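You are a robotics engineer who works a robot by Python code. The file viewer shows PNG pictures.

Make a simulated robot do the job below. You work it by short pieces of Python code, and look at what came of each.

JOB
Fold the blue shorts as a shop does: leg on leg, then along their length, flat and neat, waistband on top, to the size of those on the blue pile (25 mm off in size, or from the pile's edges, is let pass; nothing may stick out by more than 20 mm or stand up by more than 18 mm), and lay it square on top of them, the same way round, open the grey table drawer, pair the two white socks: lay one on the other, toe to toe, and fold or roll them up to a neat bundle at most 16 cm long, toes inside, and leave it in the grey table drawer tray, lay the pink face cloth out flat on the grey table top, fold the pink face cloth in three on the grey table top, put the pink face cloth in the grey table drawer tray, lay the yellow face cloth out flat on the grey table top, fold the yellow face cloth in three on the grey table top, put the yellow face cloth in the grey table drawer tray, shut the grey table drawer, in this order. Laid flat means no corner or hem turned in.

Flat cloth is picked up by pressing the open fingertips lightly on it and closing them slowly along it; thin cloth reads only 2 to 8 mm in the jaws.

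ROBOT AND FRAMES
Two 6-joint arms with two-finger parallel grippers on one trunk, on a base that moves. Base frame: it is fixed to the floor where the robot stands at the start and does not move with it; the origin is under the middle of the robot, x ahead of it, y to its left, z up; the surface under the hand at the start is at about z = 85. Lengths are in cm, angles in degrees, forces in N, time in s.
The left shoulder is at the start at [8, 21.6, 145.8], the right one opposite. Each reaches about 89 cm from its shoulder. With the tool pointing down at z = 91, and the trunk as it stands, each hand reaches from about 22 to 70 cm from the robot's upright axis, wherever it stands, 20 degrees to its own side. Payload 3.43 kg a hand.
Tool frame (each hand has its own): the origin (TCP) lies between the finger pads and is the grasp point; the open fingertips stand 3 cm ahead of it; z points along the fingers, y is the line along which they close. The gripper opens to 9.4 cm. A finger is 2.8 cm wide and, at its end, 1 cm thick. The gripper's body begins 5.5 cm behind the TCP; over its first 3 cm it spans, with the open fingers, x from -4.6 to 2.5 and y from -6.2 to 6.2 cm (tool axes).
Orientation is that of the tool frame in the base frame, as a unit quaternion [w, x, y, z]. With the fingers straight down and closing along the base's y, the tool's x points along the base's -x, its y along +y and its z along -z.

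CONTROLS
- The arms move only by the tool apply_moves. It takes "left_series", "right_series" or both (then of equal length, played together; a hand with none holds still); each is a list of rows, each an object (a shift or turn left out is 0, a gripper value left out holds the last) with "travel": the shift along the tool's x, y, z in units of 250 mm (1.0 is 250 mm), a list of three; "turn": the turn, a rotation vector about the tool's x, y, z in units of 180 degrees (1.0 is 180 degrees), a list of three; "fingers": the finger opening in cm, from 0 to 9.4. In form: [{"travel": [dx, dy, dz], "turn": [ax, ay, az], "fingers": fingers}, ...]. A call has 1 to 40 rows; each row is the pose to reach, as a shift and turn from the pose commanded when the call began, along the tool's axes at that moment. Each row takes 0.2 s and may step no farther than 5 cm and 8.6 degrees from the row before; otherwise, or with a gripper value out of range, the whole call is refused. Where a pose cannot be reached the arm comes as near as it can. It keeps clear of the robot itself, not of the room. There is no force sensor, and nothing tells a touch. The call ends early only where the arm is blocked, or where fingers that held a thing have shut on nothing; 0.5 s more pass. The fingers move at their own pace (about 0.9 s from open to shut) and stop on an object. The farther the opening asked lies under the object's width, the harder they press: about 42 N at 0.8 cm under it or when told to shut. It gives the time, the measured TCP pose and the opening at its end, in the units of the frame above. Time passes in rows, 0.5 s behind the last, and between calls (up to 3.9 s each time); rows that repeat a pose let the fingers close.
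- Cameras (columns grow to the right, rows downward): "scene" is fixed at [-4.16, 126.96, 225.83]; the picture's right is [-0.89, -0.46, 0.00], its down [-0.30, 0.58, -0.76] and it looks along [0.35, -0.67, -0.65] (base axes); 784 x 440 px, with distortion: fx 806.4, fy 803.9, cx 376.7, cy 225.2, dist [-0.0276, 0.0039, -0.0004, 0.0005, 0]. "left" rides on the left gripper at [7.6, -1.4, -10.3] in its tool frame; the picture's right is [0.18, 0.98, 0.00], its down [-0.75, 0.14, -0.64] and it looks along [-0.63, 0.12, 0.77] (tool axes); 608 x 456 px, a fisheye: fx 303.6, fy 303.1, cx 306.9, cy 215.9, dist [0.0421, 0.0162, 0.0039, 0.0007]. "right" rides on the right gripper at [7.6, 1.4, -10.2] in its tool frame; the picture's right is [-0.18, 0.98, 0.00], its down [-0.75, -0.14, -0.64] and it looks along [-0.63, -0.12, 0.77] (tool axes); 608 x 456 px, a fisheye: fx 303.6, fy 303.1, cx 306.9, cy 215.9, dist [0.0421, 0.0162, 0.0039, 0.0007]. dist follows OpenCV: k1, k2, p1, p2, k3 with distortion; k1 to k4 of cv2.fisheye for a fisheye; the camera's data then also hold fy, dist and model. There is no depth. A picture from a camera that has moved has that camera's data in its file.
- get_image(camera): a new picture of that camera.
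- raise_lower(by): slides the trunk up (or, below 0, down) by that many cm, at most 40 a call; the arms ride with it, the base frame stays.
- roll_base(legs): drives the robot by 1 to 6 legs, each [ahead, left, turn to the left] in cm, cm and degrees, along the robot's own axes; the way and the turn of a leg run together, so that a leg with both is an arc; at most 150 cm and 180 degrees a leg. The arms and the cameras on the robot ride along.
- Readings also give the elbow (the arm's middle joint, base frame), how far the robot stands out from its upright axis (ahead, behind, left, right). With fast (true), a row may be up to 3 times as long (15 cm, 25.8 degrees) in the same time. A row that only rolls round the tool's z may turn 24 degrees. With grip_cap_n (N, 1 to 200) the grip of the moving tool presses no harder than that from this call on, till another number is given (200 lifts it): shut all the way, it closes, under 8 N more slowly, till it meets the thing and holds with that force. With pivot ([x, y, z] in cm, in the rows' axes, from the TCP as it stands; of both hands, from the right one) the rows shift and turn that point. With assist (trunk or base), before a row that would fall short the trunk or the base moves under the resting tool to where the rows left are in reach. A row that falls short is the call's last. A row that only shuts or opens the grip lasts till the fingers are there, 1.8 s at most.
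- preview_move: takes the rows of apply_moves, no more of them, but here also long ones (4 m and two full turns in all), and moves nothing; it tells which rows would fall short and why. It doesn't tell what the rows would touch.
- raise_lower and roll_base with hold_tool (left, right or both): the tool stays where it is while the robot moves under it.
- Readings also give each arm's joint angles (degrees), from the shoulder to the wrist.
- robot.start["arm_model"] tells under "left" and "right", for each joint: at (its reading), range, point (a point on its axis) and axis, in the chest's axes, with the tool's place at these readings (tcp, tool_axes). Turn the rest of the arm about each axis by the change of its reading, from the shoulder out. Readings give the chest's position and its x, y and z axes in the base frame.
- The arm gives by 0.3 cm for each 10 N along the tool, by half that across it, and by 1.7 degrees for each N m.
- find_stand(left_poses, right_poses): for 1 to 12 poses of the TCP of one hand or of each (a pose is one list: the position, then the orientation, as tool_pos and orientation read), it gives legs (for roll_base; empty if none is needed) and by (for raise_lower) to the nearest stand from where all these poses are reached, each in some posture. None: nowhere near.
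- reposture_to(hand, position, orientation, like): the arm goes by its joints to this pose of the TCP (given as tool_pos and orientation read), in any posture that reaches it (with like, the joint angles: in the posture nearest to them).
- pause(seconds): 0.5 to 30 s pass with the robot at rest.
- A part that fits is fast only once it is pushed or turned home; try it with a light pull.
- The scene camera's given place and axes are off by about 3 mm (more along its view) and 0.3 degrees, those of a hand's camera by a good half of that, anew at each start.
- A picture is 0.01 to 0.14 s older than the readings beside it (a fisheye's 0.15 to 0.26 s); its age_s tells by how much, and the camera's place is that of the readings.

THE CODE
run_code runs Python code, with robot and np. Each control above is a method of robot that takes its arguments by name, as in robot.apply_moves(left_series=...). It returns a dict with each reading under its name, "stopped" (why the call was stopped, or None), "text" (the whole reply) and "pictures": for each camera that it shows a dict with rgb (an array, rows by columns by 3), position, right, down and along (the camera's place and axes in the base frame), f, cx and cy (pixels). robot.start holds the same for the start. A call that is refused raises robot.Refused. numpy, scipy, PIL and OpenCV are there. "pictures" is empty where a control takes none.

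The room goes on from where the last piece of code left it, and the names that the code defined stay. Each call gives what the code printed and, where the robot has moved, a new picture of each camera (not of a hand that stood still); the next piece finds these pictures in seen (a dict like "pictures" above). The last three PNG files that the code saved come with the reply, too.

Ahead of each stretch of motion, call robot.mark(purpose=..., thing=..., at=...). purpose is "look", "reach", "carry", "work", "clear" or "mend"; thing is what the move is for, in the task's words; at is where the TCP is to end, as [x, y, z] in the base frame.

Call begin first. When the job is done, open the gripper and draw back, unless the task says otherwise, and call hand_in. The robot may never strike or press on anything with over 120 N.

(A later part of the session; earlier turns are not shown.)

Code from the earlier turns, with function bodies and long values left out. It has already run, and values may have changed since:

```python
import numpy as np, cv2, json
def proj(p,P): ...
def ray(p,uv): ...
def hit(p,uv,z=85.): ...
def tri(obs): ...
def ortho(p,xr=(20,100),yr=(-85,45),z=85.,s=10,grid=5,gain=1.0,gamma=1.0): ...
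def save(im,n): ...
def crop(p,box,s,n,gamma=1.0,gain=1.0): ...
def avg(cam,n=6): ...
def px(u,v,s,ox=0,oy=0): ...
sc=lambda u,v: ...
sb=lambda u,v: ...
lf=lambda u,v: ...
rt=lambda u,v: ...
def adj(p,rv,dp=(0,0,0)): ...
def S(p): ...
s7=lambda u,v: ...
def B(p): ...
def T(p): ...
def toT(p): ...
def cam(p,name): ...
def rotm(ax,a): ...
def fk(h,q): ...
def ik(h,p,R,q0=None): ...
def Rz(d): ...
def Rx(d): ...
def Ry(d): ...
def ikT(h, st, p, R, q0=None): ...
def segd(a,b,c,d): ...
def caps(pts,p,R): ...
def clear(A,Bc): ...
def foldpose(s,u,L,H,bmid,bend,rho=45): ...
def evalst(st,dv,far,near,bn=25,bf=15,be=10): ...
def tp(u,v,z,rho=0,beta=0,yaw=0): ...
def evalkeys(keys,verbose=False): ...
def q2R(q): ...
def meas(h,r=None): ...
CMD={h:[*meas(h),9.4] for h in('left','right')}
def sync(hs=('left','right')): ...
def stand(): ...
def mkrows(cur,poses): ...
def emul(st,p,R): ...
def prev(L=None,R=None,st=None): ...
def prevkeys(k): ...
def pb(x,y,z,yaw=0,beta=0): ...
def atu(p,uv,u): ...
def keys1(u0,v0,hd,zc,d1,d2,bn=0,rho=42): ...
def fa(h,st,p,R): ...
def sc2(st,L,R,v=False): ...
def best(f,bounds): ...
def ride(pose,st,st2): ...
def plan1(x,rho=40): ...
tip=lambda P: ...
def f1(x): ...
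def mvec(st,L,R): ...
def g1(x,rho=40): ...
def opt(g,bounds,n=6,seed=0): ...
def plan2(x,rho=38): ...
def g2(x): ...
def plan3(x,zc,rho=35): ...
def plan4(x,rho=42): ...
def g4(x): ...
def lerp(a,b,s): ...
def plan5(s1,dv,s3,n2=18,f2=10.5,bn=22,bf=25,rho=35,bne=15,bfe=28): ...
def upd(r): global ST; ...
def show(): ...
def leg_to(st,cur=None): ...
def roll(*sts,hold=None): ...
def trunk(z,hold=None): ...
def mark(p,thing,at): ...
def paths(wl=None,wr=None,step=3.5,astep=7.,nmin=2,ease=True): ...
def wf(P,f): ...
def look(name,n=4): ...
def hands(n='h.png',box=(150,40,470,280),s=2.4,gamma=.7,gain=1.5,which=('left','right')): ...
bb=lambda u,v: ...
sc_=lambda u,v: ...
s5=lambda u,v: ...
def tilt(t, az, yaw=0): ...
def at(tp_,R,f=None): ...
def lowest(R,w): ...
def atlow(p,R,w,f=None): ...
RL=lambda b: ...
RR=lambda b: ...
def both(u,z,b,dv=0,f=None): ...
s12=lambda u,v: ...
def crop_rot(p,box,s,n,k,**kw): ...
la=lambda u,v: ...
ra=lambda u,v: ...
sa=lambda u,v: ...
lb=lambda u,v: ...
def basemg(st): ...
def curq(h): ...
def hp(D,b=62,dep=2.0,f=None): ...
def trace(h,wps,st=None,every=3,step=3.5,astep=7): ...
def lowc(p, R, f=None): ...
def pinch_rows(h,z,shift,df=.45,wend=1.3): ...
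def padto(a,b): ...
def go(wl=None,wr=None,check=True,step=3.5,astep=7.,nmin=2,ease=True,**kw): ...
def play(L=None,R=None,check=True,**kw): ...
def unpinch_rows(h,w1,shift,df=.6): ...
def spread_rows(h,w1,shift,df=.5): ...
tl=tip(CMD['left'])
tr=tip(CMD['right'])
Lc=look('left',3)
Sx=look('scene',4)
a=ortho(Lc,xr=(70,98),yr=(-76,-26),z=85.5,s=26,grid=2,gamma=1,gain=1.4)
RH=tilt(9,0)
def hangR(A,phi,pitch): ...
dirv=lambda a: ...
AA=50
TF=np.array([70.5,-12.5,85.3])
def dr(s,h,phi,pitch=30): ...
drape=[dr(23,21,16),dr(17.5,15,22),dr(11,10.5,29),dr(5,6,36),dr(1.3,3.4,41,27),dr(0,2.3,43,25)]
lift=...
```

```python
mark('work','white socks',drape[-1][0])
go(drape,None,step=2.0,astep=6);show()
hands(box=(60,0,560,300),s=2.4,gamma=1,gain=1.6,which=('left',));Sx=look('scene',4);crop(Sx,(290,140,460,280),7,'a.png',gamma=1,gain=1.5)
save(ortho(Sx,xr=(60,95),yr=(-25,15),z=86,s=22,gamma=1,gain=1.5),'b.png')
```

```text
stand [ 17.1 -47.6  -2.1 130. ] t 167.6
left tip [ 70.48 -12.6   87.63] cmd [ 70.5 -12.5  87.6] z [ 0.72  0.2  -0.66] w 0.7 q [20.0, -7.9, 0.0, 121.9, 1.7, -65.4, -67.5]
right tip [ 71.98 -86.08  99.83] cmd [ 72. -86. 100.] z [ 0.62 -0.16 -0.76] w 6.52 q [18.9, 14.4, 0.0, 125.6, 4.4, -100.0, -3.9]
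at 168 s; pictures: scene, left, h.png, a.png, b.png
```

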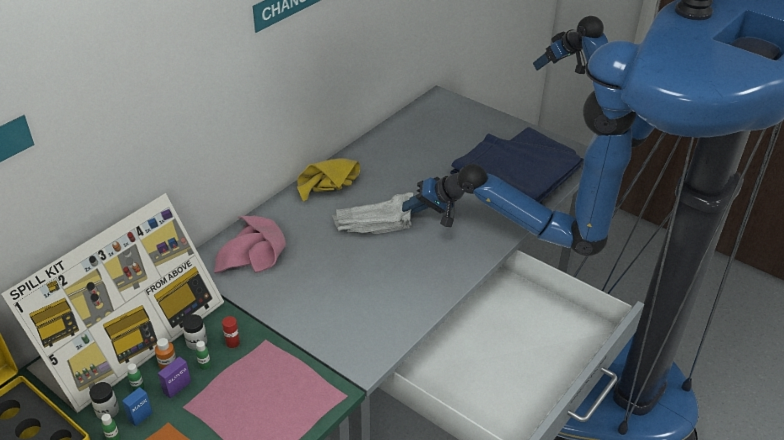

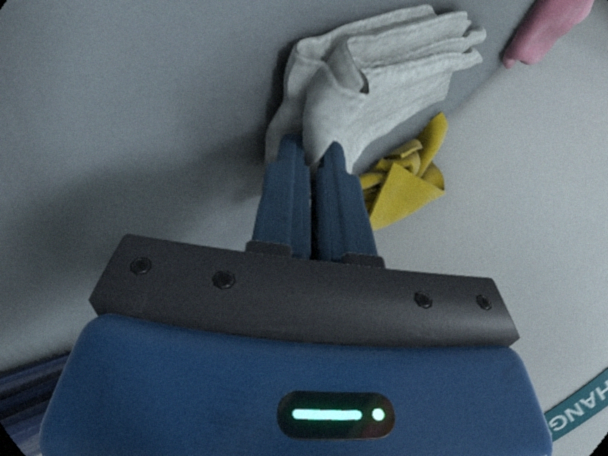

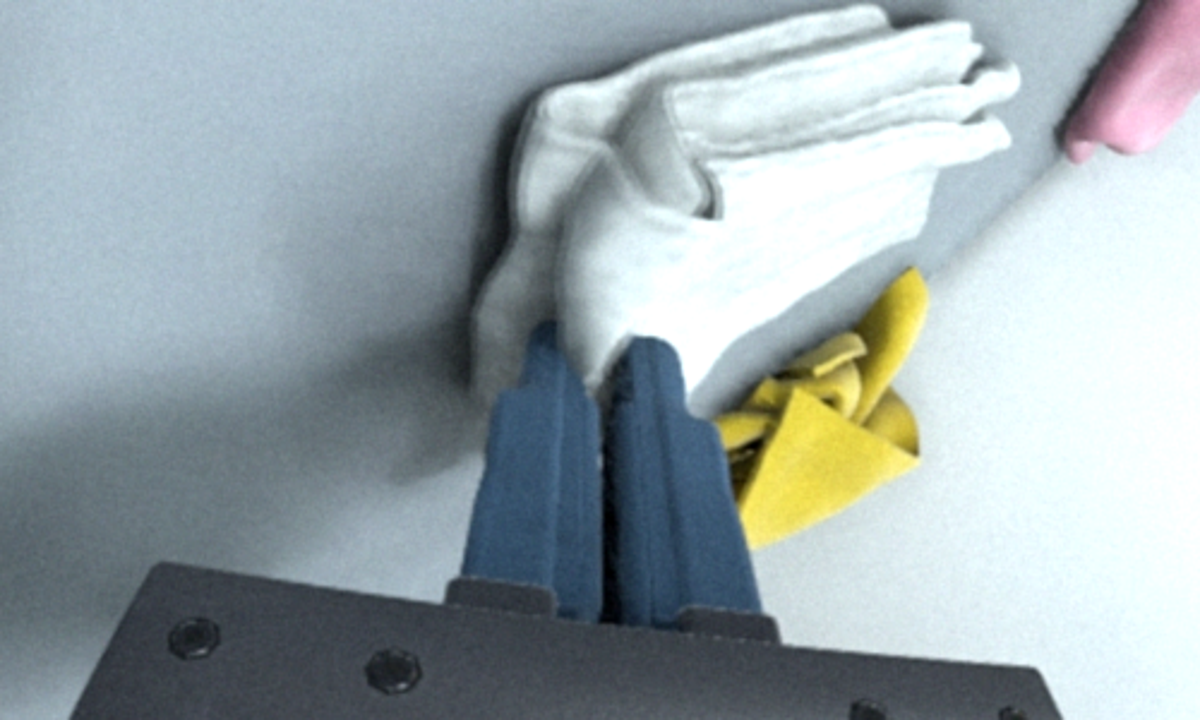

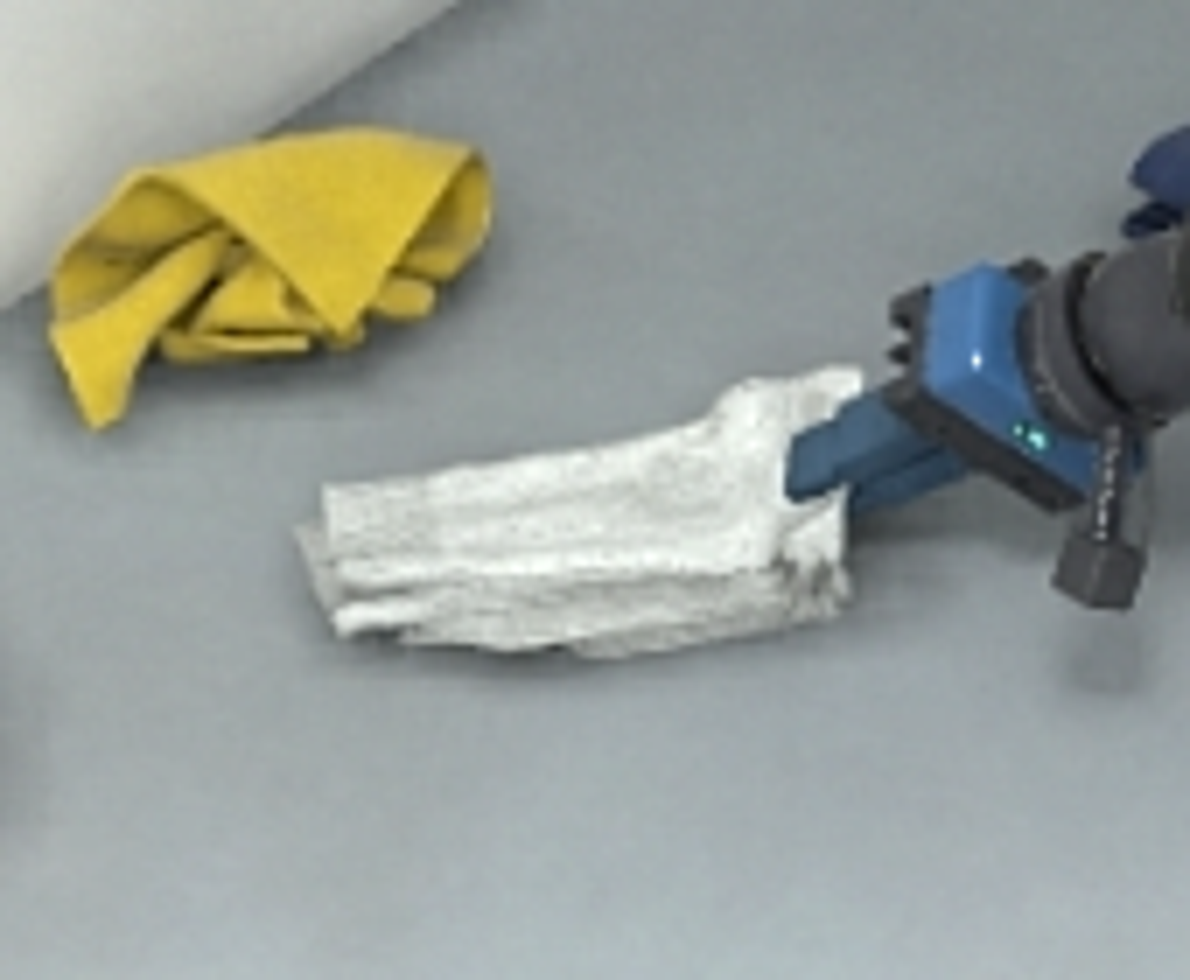

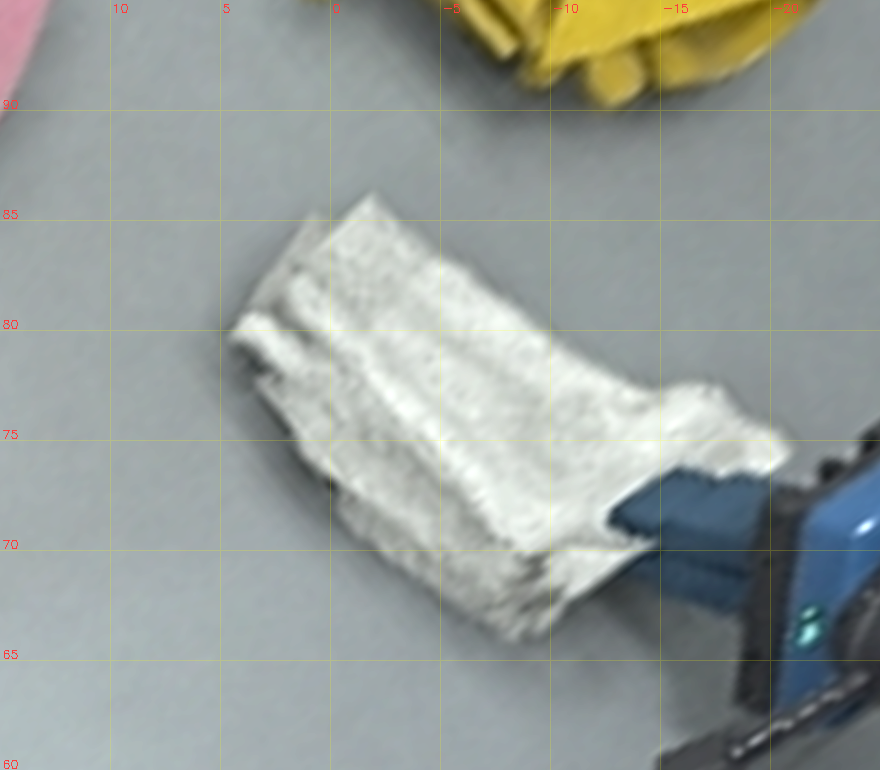

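```python
Rq=CMD['left'][1].copy();t0_=tip(CMD['left'])
mark('clear','white socks',[66,-14,94])
go([at(t0_+[0,0,.5],Rq,2.2),at(t0_-3.6*Rq[:,2]+[0,0,.4],Rq,3),at([72,-11,95],hangR(AA,18,18),5),at([76.5,-6,94.5],hangR(AA,2,12),6.4)],None,step=2,astep=7);show()
Lc=look('left',5);Sx=look('scene',5);crop(Sx,(290,140,460,280),7,'a.png',gamma=1,gain=1.5)
save(np.hstack([ortho(Sx,xr=(60,92),yr=(-24,8),z=86,s=24,gamma=1.2,gain=1.7),ortho(Lc,xr=(60,92),yr=(-24,8),z=86,s=24,gamma=1.2,gain=1.7)]),'b.png')
crop(Lc,(60,0,560,260),3,'c.png',gamma=1.2,gain=1.7)
```

```text
Traceback (most recent call last):
  File "code81", line 4, in <module>
    go([at(t0_+[0,0,.5],Rq,2.2),at(t0_-3.6*Rq[:,2]+[0,0,.4],Rq,3),at([72,-11,95],hangR(AA,18,18),5),at([76.5,-6,94.5],hangR(AA,2,12),6.4)],None,step=2,astep=7);show()
    ~~^^^^^^^^^^^^^^^^^^^^^^^^^^^^^^^^^^^^^^^^^^^^^^^^^^^^^^^^^^^^^^^^^^^^^^^^^^^^^^^^^^^^^^^^^^^^^^^^^^^^^^^^^^^^^^^^^^^^^^^^^^^^^^^^^^^^^^^^^^^^^^^^^^^^^^^^^
  File "code72", line 16, in go
    L,R=paths(wl,wr,step,astep,nmin,ease);return play(L,R,check,**kw)
                                                 ~~~~^^^^^^^^^^^^^^^^
  File "code74", line 6, in play
    if 'every row is in reach' not in t: raise RuntimeError(t)
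                                         ^^^^^^^^^^^^^^^^^^^^^
RuntimeError: left hand would fall short: row 10, 11, 12, 13 (row 10: joint 5 at its end (1 is at the shoulder); short by 1.5 cm and 4.0 degrees; the last pose is in reach with the trunk moved by 5.0 cm; with assist the robot looks for a place from which the rows are in reach)
at 168 s; pictures: scene
```

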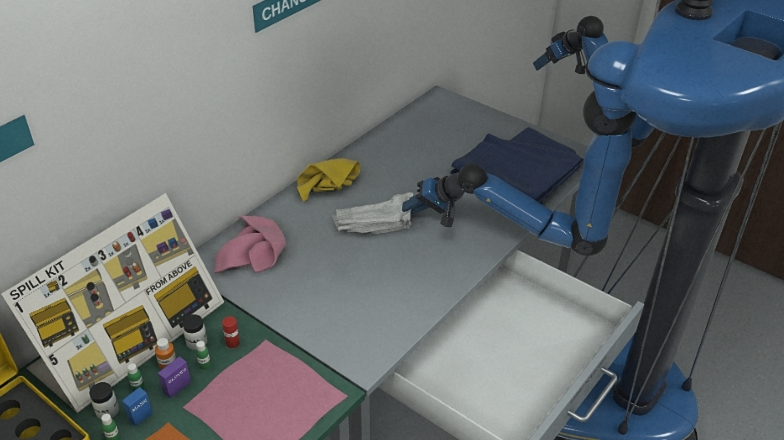

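```python
go([at(t0_+[0,0,.5],Rq,2.2),at(t0_-4.2*Rq[:,2]+[0,0,.4],Rq,3)],None,step=1.5)
trunk(140)
mark('reach','white socks',[76.5,-6,96])
go([at([76,-6.5,94],hangR(AA,0,4),6.4)],None,step=3,astep=8);show()
Lc=look('left',5);Sx=look('scene',5);crop(Sx,(290,140,460,280),7,'a.png',gamma=1,gain=1.5)
save(np.hstack([ortho(Sx,xr=(60,92),yr=(-24,8),z=86,s=24,gamma=1.2,gain=1.7),ortho(Lc,xr=(60,92),yr=(-24,8),z=86,s=24,gamma=1.2,gain=1.7)]),'b.png')
crop(Lc,(60,0,560,260),3,'c.png',gamma=1.2,gain=1.7)
```

```text
stand [ 17.1 -47.6  -2.1 140. ] t 172.8
left tip [75.91 -6.49 94.14] cmd [76.  -6.5 94. ] z [ 0.05 -0.04 -1.  ] w 6.44 q [25.2, 31.3, 0.0, 77.3, 3.5, -106.8, -61.6]
right tip [ 71.98 -86.09 109.82] cmd [ 72.01 -86.08 109.77] z [ 0.62 -0.16 -0.76] w 6.52 q [18.9, 14.4, 0.0, 125.6, 4.4, -100.0, -3.9]
at 173 s; pictures: scene, right, left, a.png, b.png, c.png
```

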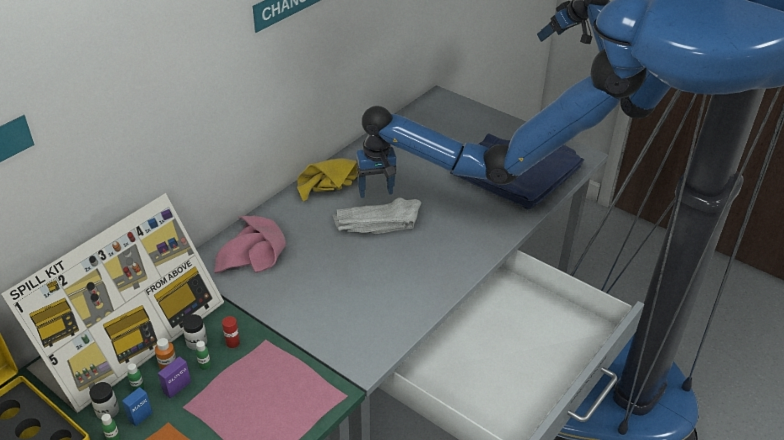

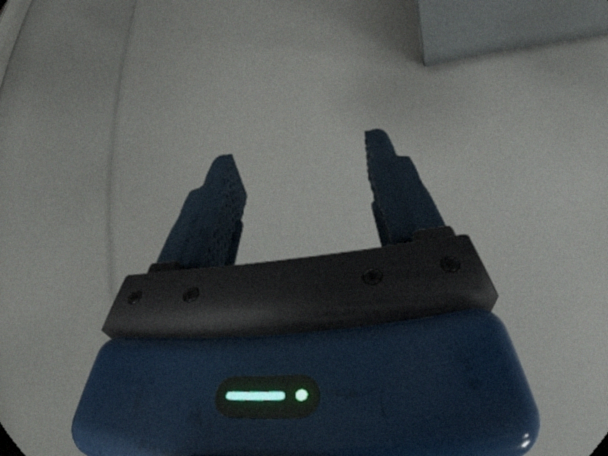

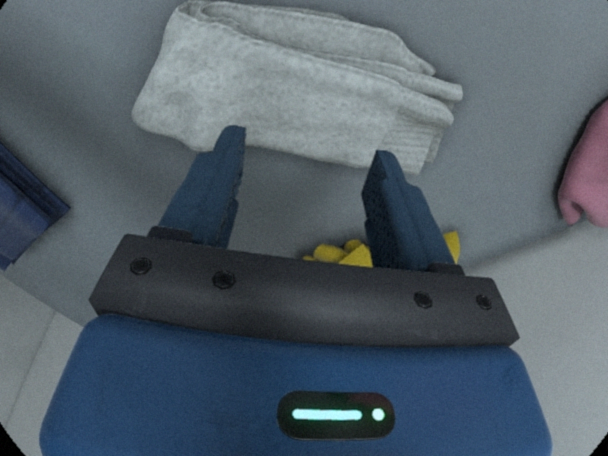

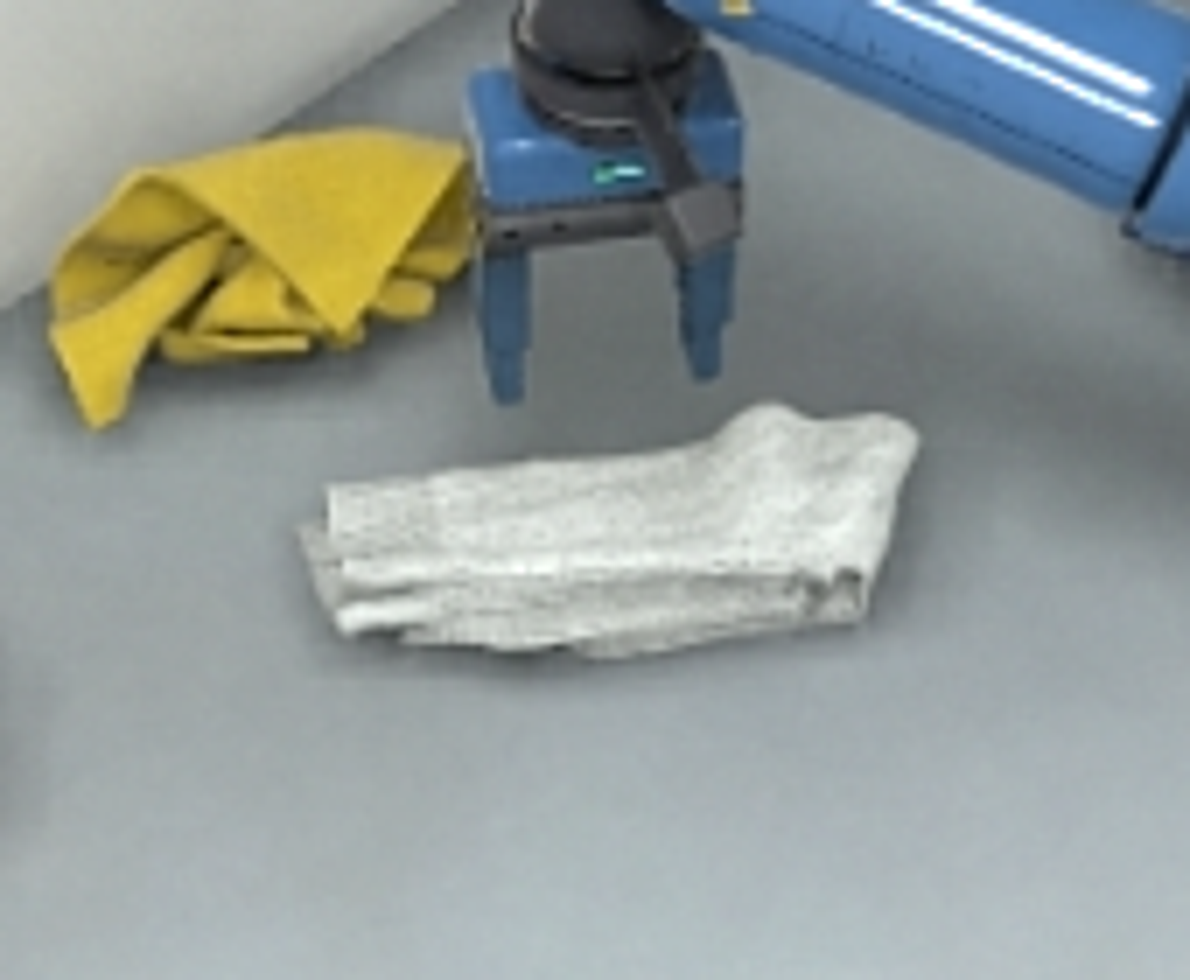

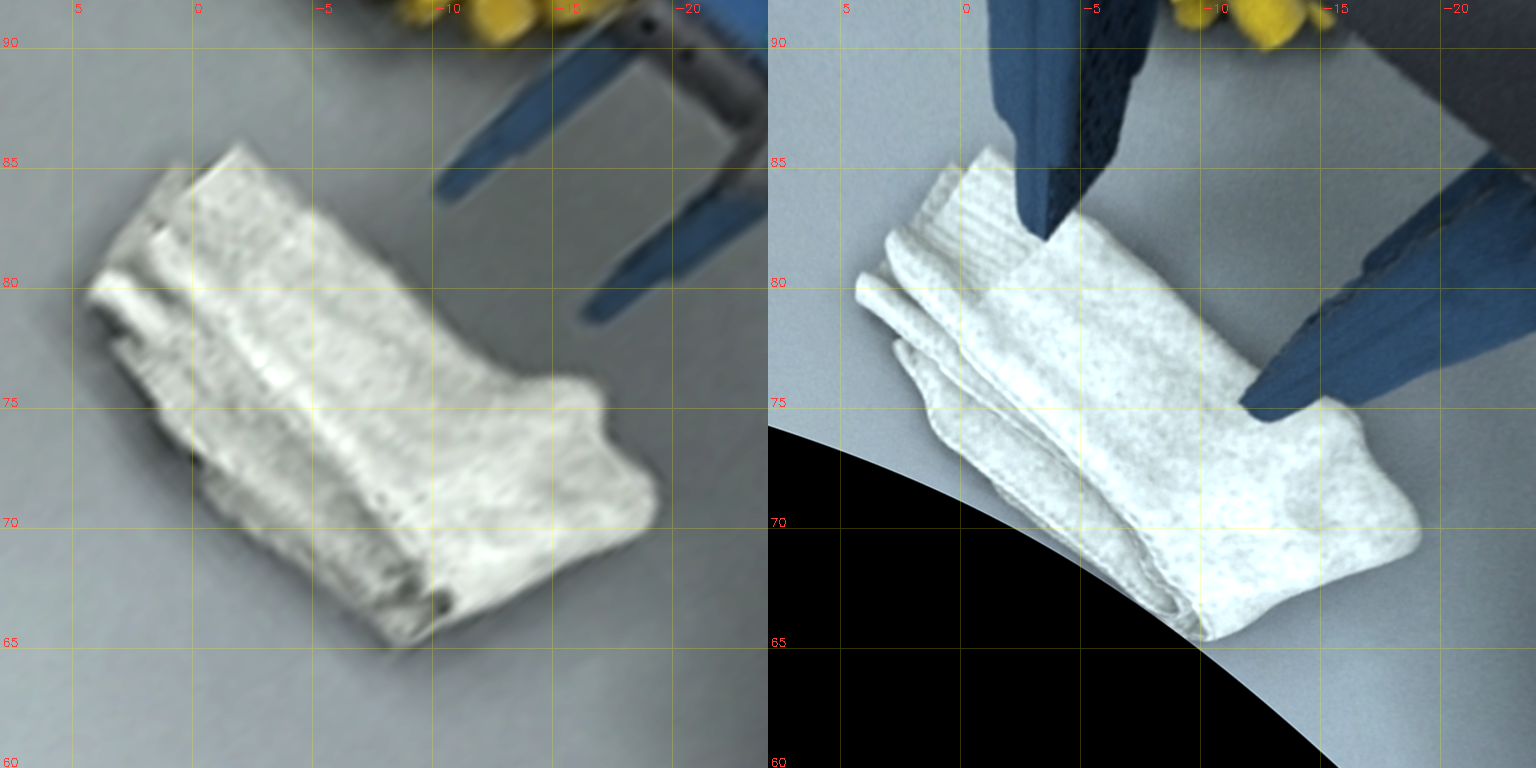

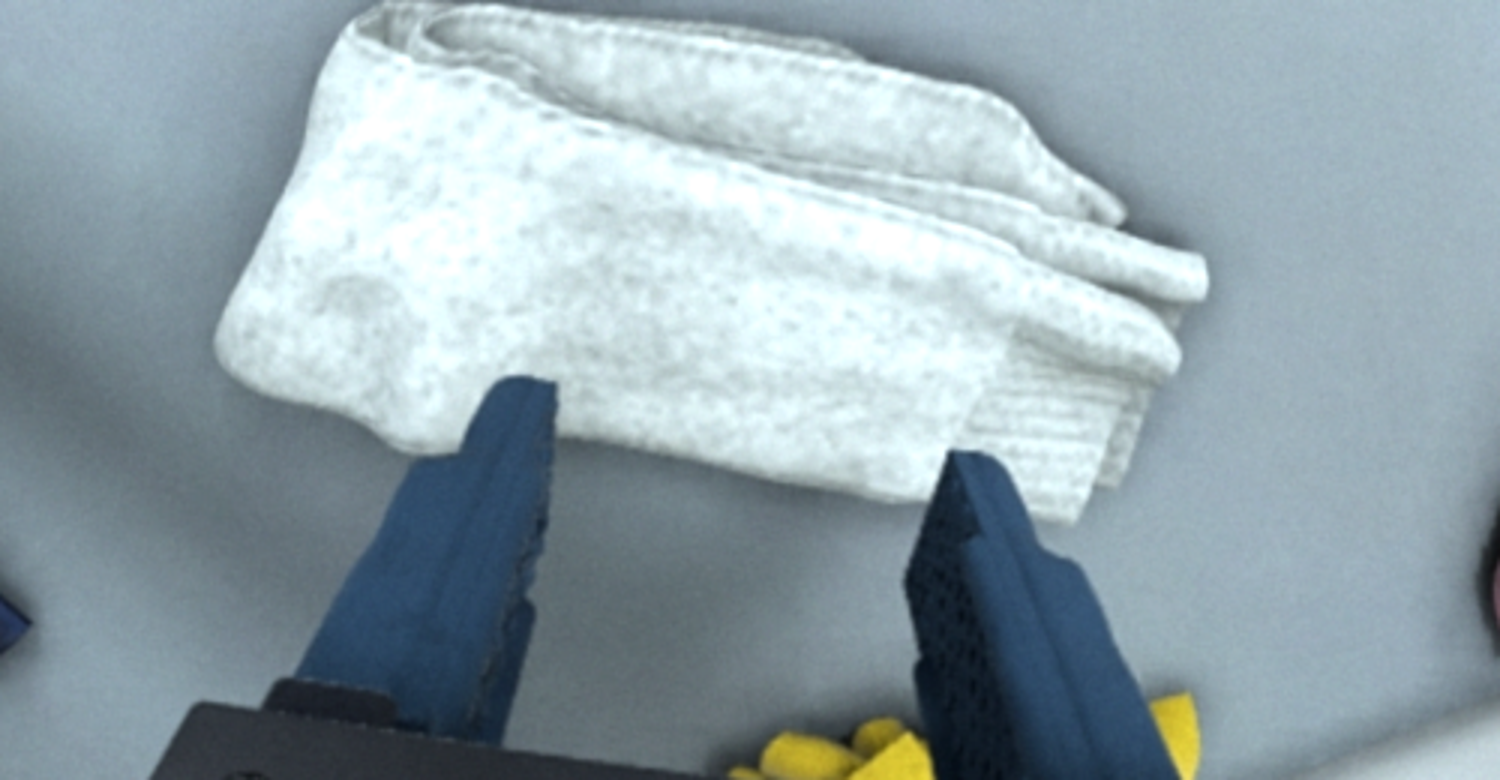

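```python
R2=hangR(46,0,0)
mark('reach','white socks',[75.3,-6.1,88.8])
go([at([75.3,-6.1,88.5],R2,7),at([75.3,-6.1,85.65],R2)],None,step=1.6);show()
play(pinch_rows('left',None,[0,0,0],df=.5,wend=2.2));show();hands(box=(60,0,560,260),s=2.6,gamma=1.2,gain=1.8,which=('left',))
crop(avg('scene',3),(290,140,460,280),7,'a.png',gamma=1,gain=1.5)
```

```text
stand [ 17.1 -47.6  -2.1 140. ] t 174.7
left tip [75.31 -6.09 85.91] cmd [75.3  -6.1  85.65] z [-0.  0. -1.] w 7.0 q [24.3, 30.6, 0.0, 63.7, -0.2, -94.2, -65.7]
right tip [ 71.95 -86.11 109.82] cmd [ 72.01 -86.08 109.77] z [ 0.62 -0.16 -0.76] w 6.52 q [18.9, 14.4, 0.0, 125.6, 4.4, -100.0, -3.9]
stand [ 17.1 -47.6  -2.1 140. ] t 180.3
left tip [75.3  -6.06 85.97] cmd [75.3  -6.1  85.65] z [ 0. -0. -1.] w 1.08 q [24.5, 30.5, 0.0, 63.9, 0.0, -94.3, -65.9]
right tip [ 71.97 -86.13 109.82] cmd [ 72.01 -86.08 109.77] z [ 0.62 -0.16 -0.76] w 6.52 q [18.9, 14.4, 0.0, 125.6, 4.4, -100.0, -3.9]
at 180 s; pictures: scene, left, h.png, a.png
```

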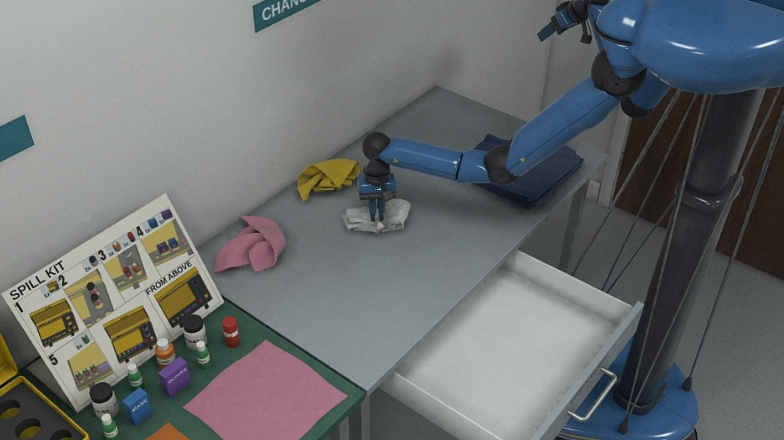

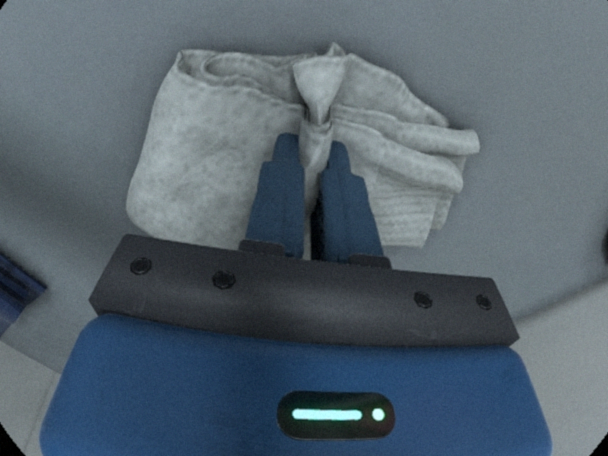

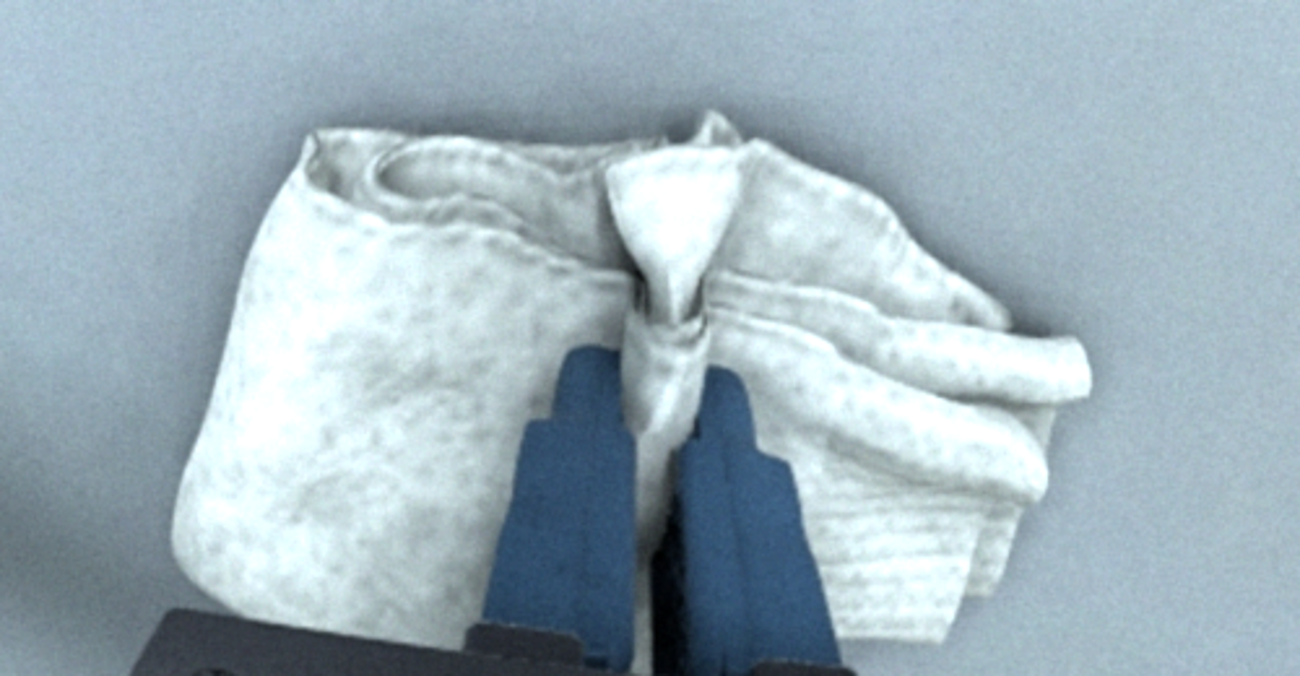

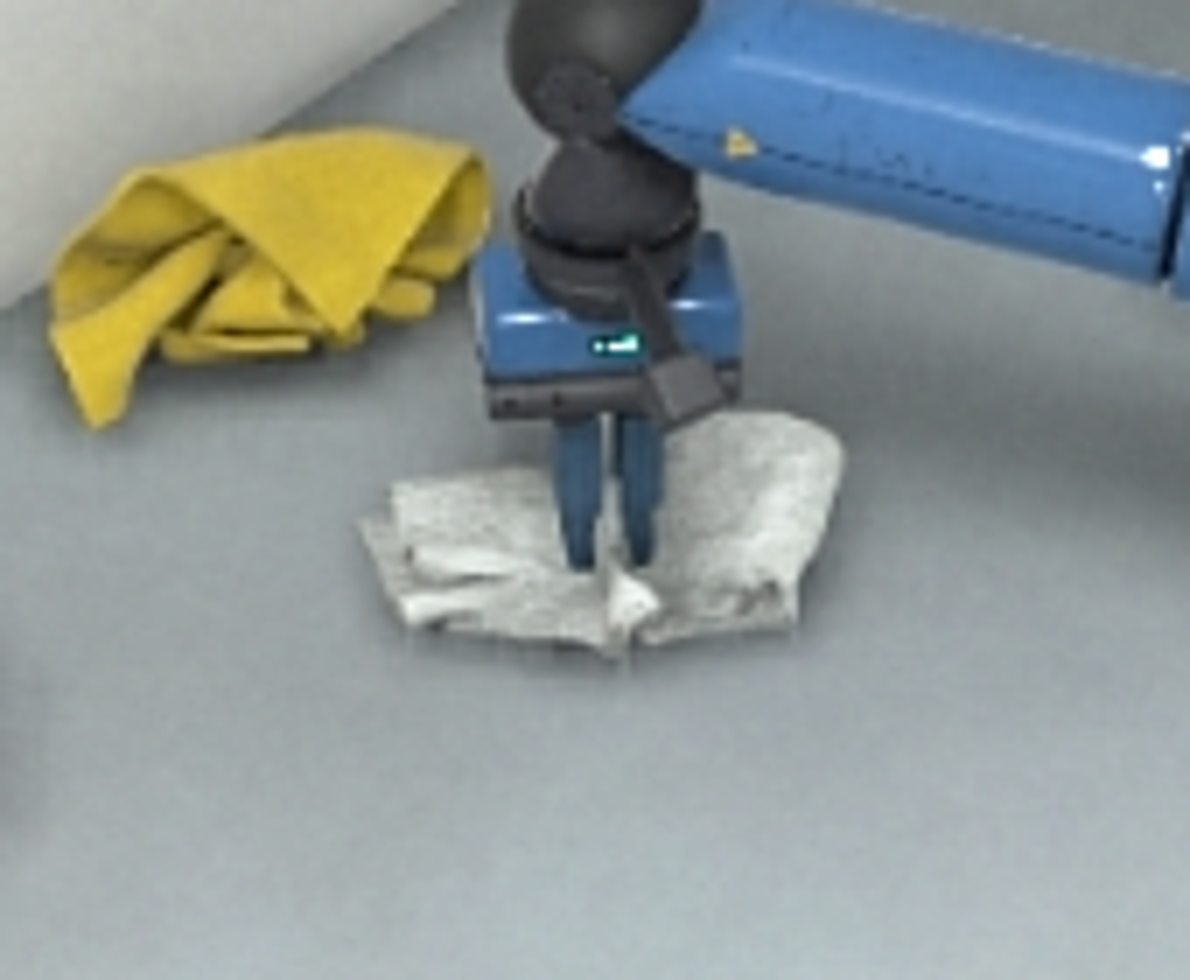

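```python
import inspect
show()
print(stand())
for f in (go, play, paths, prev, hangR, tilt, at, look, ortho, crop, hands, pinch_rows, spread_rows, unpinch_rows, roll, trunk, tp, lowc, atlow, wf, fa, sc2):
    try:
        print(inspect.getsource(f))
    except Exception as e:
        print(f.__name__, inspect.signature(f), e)
```

```text
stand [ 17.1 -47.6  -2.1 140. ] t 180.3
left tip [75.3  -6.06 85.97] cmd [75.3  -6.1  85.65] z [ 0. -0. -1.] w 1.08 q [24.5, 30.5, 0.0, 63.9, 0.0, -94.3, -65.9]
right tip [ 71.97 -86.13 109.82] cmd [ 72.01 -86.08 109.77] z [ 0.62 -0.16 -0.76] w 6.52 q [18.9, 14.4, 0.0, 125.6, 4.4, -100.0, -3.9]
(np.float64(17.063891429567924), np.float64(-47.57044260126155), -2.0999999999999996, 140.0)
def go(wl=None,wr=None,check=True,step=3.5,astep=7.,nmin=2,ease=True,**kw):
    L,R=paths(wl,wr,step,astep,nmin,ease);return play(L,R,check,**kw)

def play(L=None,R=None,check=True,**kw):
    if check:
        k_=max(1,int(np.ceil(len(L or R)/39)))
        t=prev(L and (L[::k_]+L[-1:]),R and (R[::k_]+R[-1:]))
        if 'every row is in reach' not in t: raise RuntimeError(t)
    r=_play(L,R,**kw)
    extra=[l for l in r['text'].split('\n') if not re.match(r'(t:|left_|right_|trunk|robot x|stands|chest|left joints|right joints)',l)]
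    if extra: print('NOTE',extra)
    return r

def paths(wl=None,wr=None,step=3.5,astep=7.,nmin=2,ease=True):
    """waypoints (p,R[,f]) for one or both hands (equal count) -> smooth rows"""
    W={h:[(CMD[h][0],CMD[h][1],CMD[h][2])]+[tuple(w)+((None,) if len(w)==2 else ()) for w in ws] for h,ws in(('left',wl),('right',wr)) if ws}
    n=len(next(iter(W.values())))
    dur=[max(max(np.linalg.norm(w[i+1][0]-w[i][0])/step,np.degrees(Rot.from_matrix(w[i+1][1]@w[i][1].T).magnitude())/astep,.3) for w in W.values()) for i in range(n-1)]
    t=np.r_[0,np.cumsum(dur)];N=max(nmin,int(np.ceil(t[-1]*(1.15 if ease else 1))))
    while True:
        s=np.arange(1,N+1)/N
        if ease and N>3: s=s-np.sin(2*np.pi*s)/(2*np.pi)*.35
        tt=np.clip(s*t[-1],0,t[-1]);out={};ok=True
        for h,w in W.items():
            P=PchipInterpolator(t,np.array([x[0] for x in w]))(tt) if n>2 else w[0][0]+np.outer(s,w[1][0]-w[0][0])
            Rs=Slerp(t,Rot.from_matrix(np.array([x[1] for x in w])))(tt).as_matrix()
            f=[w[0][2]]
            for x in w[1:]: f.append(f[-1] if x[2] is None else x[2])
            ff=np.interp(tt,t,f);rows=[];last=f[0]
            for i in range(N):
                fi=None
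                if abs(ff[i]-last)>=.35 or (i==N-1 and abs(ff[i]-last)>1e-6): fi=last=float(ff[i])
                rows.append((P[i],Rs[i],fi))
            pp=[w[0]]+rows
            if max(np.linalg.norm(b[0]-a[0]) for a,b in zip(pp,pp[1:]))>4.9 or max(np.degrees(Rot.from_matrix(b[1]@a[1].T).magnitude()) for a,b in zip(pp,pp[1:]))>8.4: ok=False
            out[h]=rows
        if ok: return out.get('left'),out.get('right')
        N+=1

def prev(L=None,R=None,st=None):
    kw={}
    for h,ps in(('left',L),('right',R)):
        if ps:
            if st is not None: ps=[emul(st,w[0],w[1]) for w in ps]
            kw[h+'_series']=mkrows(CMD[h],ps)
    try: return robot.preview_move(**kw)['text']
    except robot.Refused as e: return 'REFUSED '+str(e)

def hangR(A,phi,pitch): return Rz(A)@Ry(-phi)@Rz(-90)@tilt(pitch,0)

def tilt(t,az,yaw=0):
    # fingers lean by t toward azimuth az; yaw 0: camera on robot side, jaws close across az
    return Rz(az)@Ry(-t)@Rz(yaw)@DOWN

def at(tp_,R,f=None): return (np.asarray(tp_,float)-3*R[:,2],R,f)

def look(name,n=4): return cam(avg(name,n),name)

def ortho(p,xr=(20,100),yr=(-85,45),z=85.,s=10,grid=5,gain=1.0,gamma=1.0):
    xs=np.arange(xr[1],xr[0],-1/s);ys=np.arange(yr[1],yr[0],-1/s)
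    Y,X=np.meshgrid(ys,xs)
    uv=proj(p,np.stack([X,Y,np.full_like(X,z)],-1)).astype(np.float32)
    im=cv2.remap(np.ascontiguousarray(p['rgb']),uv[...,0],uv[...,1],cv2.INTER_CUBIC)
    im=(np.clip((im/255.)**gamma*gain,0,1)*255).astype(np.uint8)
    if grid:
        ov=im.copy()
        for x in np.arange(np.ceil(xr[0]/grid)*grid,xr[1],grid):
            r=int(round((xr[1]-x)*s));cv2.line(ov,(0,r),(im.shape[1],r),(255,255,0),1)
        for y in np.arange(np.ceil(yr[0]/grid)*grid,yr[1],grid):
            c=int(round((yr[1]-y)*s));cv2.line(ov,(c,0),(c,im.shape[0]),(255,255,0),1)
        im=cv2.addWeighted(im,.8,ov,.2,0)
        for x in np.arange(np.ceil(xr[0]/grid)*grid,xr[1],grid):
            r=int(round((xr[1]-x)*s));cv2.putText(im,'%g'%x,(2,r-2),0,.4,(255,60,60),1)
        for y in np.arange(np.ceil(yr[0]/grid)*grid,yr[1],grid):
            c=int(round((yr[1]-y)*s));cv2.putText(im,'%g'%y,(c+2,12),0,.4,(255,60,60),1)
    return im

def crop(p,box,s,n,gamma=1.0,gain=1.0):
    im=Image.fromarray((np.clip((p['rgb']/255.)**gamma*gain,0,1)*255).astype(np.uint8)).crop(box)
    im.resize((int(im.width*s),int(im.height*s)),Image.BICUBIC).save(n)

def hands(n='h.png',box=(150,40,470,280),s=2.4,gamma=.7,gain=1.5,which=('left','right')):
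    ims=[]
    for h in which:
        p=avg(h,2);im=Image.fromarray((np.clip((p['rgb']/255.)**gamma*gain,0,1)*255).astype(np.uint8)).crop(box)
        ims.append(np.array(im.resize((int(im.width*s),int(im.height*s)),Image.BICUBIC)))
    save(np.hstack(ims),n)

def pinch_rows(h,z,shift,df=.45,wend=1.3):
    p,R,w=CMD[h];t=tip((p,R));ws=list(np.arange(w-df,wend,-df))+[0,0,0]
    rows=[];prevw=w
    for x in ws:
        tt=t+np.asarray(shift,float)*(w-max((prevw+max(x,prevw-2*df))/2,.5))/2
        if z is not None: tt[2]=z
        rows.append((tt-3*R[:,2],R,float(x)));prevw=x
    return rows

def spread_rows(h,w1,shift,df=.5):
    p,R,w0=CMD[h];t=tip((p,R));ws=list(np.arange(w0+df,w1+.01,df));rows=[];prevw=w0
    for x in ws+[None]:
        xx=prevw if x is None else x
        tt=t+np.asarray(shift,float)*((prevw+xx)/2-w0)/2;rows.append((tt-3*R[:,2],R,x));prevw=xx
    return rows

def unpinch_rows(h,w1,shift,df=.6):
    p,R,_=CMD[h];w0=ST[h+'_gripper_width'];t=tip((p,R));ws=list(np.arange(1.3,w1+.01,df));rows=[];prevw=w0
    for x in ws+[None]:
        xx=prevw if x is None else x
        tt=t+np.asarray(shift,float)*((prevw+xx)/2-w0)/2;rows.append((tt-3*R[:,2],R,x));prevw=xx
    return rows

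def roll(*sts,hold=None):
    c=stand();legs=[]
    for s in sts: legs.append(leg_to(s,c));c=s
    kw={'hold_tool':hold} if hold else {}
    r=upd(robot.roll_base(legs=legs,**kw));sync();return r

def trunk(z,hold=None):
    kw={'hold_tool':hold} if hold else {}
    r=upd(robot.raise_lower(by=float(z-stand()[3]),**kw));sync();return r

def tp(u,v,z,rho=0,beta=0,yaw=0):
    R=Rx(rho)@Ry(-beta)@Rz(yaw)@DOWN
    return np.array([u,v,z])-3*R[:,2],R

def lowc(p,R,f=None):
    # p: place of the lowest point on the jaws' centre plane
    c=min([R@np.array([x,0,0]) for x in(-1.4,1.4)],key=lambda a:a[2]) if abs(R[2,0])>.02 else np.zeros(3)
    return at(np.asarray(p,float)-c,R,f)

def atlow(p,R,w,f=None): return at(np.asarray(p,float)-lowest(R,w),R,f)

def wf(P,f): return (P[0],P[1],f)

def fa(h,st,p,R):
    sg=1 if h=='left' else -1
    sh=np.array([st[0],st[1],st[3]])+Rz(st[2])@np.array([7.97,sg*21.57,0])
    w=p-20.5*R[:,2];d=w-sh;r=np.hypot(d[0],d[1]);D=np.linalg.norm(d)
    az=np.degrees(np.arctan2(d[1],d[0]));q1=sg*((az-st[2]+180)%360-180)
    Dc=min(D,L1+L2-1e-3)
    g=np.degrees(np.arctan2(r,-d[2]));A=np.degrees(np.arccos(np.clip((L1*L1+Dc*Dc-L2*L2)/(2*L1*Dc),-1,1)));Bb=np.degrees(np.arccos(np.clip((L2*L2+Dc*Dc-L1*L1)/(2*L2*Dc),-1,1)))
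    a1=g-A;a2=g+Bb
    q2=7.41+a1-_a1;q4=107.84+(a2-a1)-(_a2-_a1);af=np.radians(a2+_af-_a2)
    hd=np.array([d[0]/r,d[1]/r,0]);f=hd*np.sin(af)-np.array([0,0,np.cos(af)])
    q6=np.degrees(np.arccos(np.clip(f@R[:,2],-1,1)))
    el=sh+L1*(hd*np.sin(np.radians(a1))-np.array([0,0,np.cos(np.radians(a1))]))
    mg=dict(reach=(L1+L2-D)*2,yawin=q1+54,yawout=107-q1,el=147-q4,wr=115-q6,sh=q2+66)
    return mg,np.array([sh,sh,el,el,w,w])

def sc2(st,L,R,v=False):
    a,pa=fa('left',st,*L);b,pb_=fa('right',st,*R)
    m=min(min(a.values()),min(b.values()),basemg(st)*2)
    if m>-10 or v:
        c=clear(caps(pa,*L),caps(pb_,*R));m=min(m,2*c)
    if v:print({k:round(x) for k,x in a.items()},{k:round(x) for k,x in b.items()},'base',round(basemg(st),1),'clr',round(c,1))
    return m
at 180 s; pictures: none, as the robot has not moved
```

```python
S=look('scene',6)
crop(S,(0,0,784,440),2,'s.png',gamma=.8,gain=1.1)
save(ortho(S,xr=(-5,110),yr=(-45,50),z=85,s=9,gamma=.8),'o.png')
hands('h.png',box=(60,0,560,400),s=1.8,which=('left',))
```

```text
at 180 s; pictures: s.png, o.png, h.png
```

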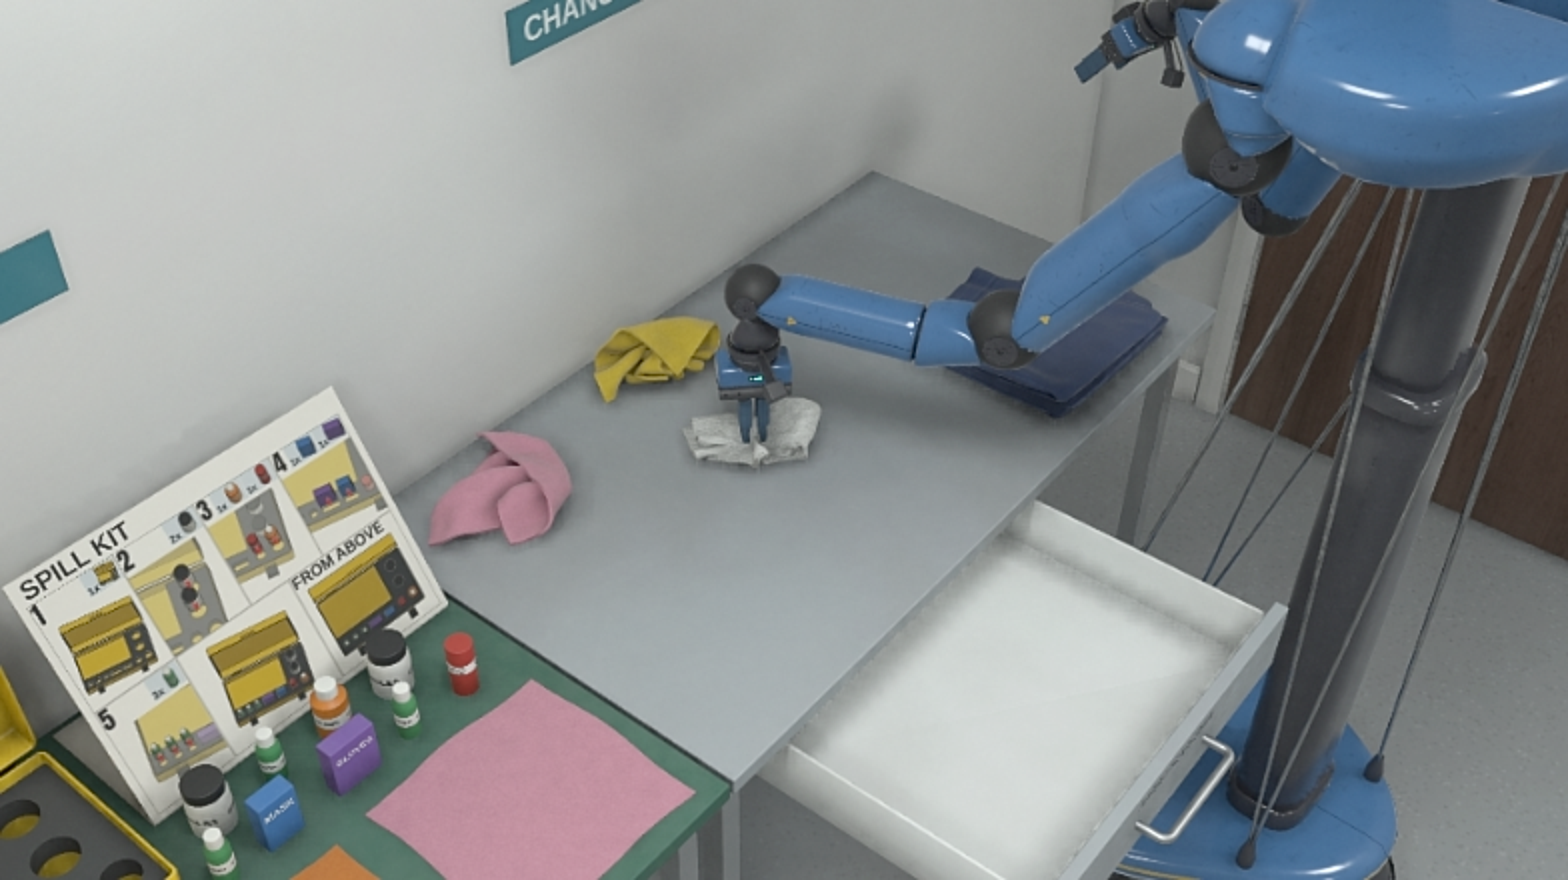

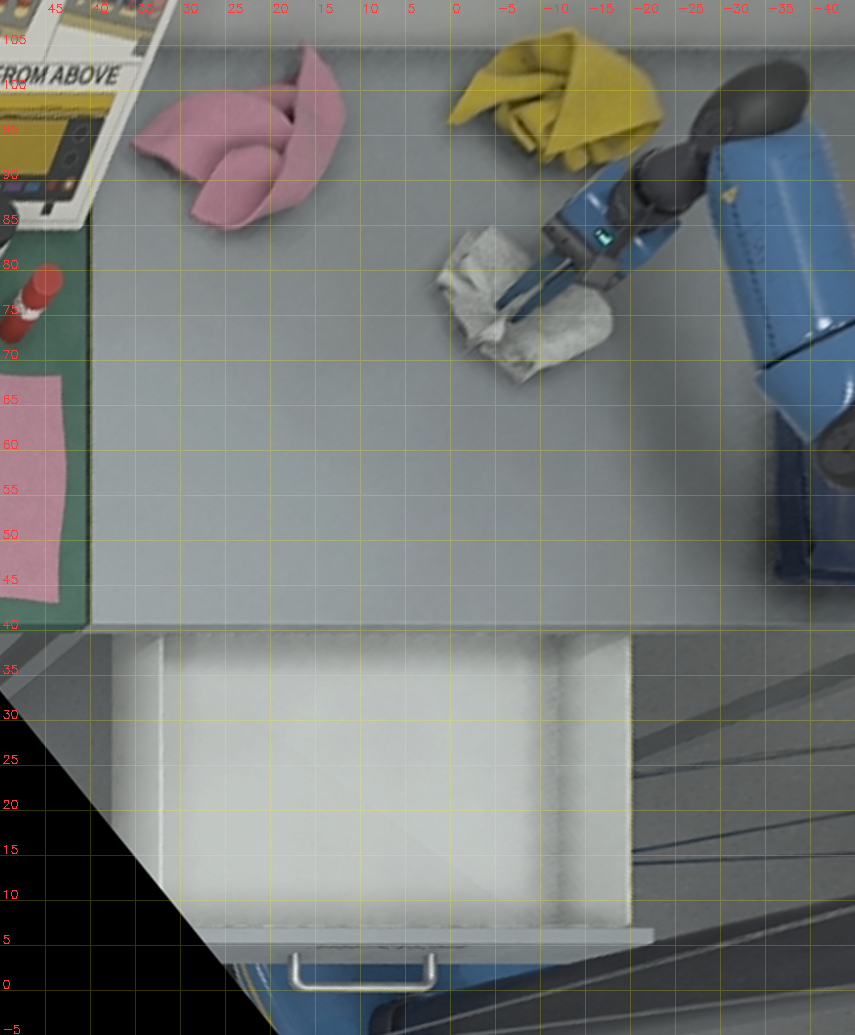

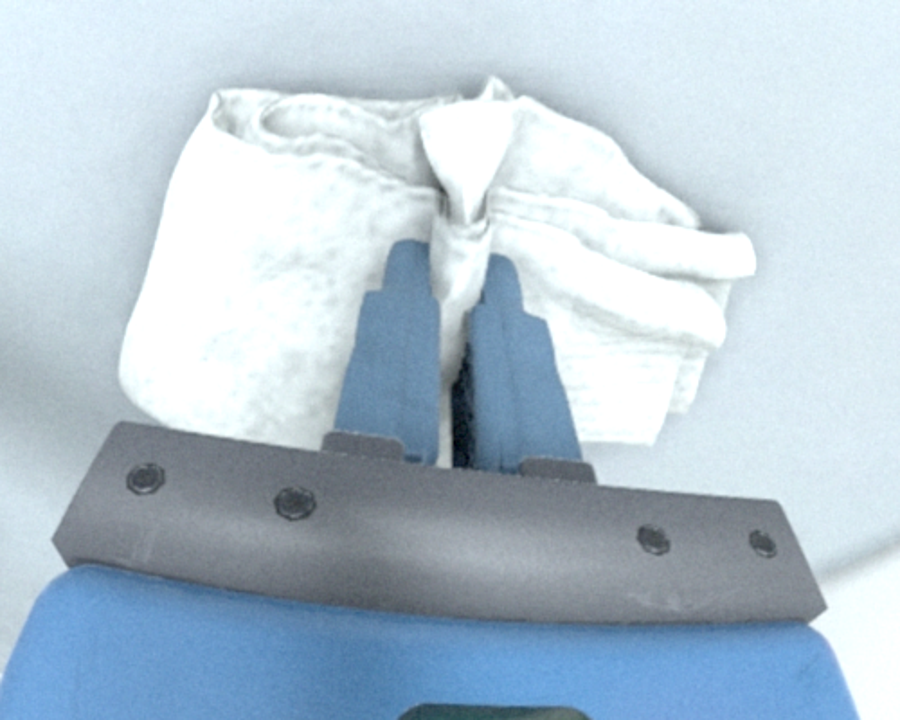

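```python
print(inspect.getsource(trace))
R2=CMD['left'][1].copy()
wl=[at((75.0,-5.9,91),R2),at((74.0,-4.5,99.5),Rz(4)@R2)]
L,_=paths(wl,None,2.2,7)
print(prev(L))
mark('carry','the two white socks',(74,-4.5,102.5))
r=play(L)
show()
S=look('scene',4)
crop(S,(300,120,460,260),6,'s.png',gamma=.9)
hands('h.png',box=(60,0,560,400),s=1.8,which=('left',),gamma=1.2,gain=1.0)
```

```text
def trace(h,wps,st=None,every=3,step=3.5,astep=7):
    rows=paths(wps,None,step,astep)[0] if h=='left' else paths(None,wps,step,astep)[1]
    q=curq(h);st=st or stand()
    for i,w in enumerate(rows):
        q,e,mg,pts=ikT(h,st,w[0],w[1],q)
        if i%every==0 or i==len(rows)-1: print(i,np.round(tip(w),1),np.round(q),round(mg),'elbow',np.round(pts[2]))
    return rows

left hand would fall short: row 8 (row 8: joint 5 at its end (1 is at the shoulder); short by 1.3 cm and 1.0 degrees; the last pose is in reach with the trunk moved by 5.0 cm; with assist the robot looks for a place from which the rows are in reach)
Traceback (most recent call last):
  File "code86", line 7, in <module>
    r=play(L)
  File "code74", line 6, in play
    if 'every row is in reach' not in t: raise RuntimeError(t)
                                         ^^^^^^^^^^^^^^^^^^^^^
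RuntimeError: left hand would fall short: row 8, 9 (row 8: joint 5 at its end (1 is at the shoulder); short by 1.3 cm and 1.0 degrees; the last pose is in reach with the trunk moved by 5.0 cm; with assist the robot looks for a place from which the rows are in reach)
at 180 s; pictures: scene
```

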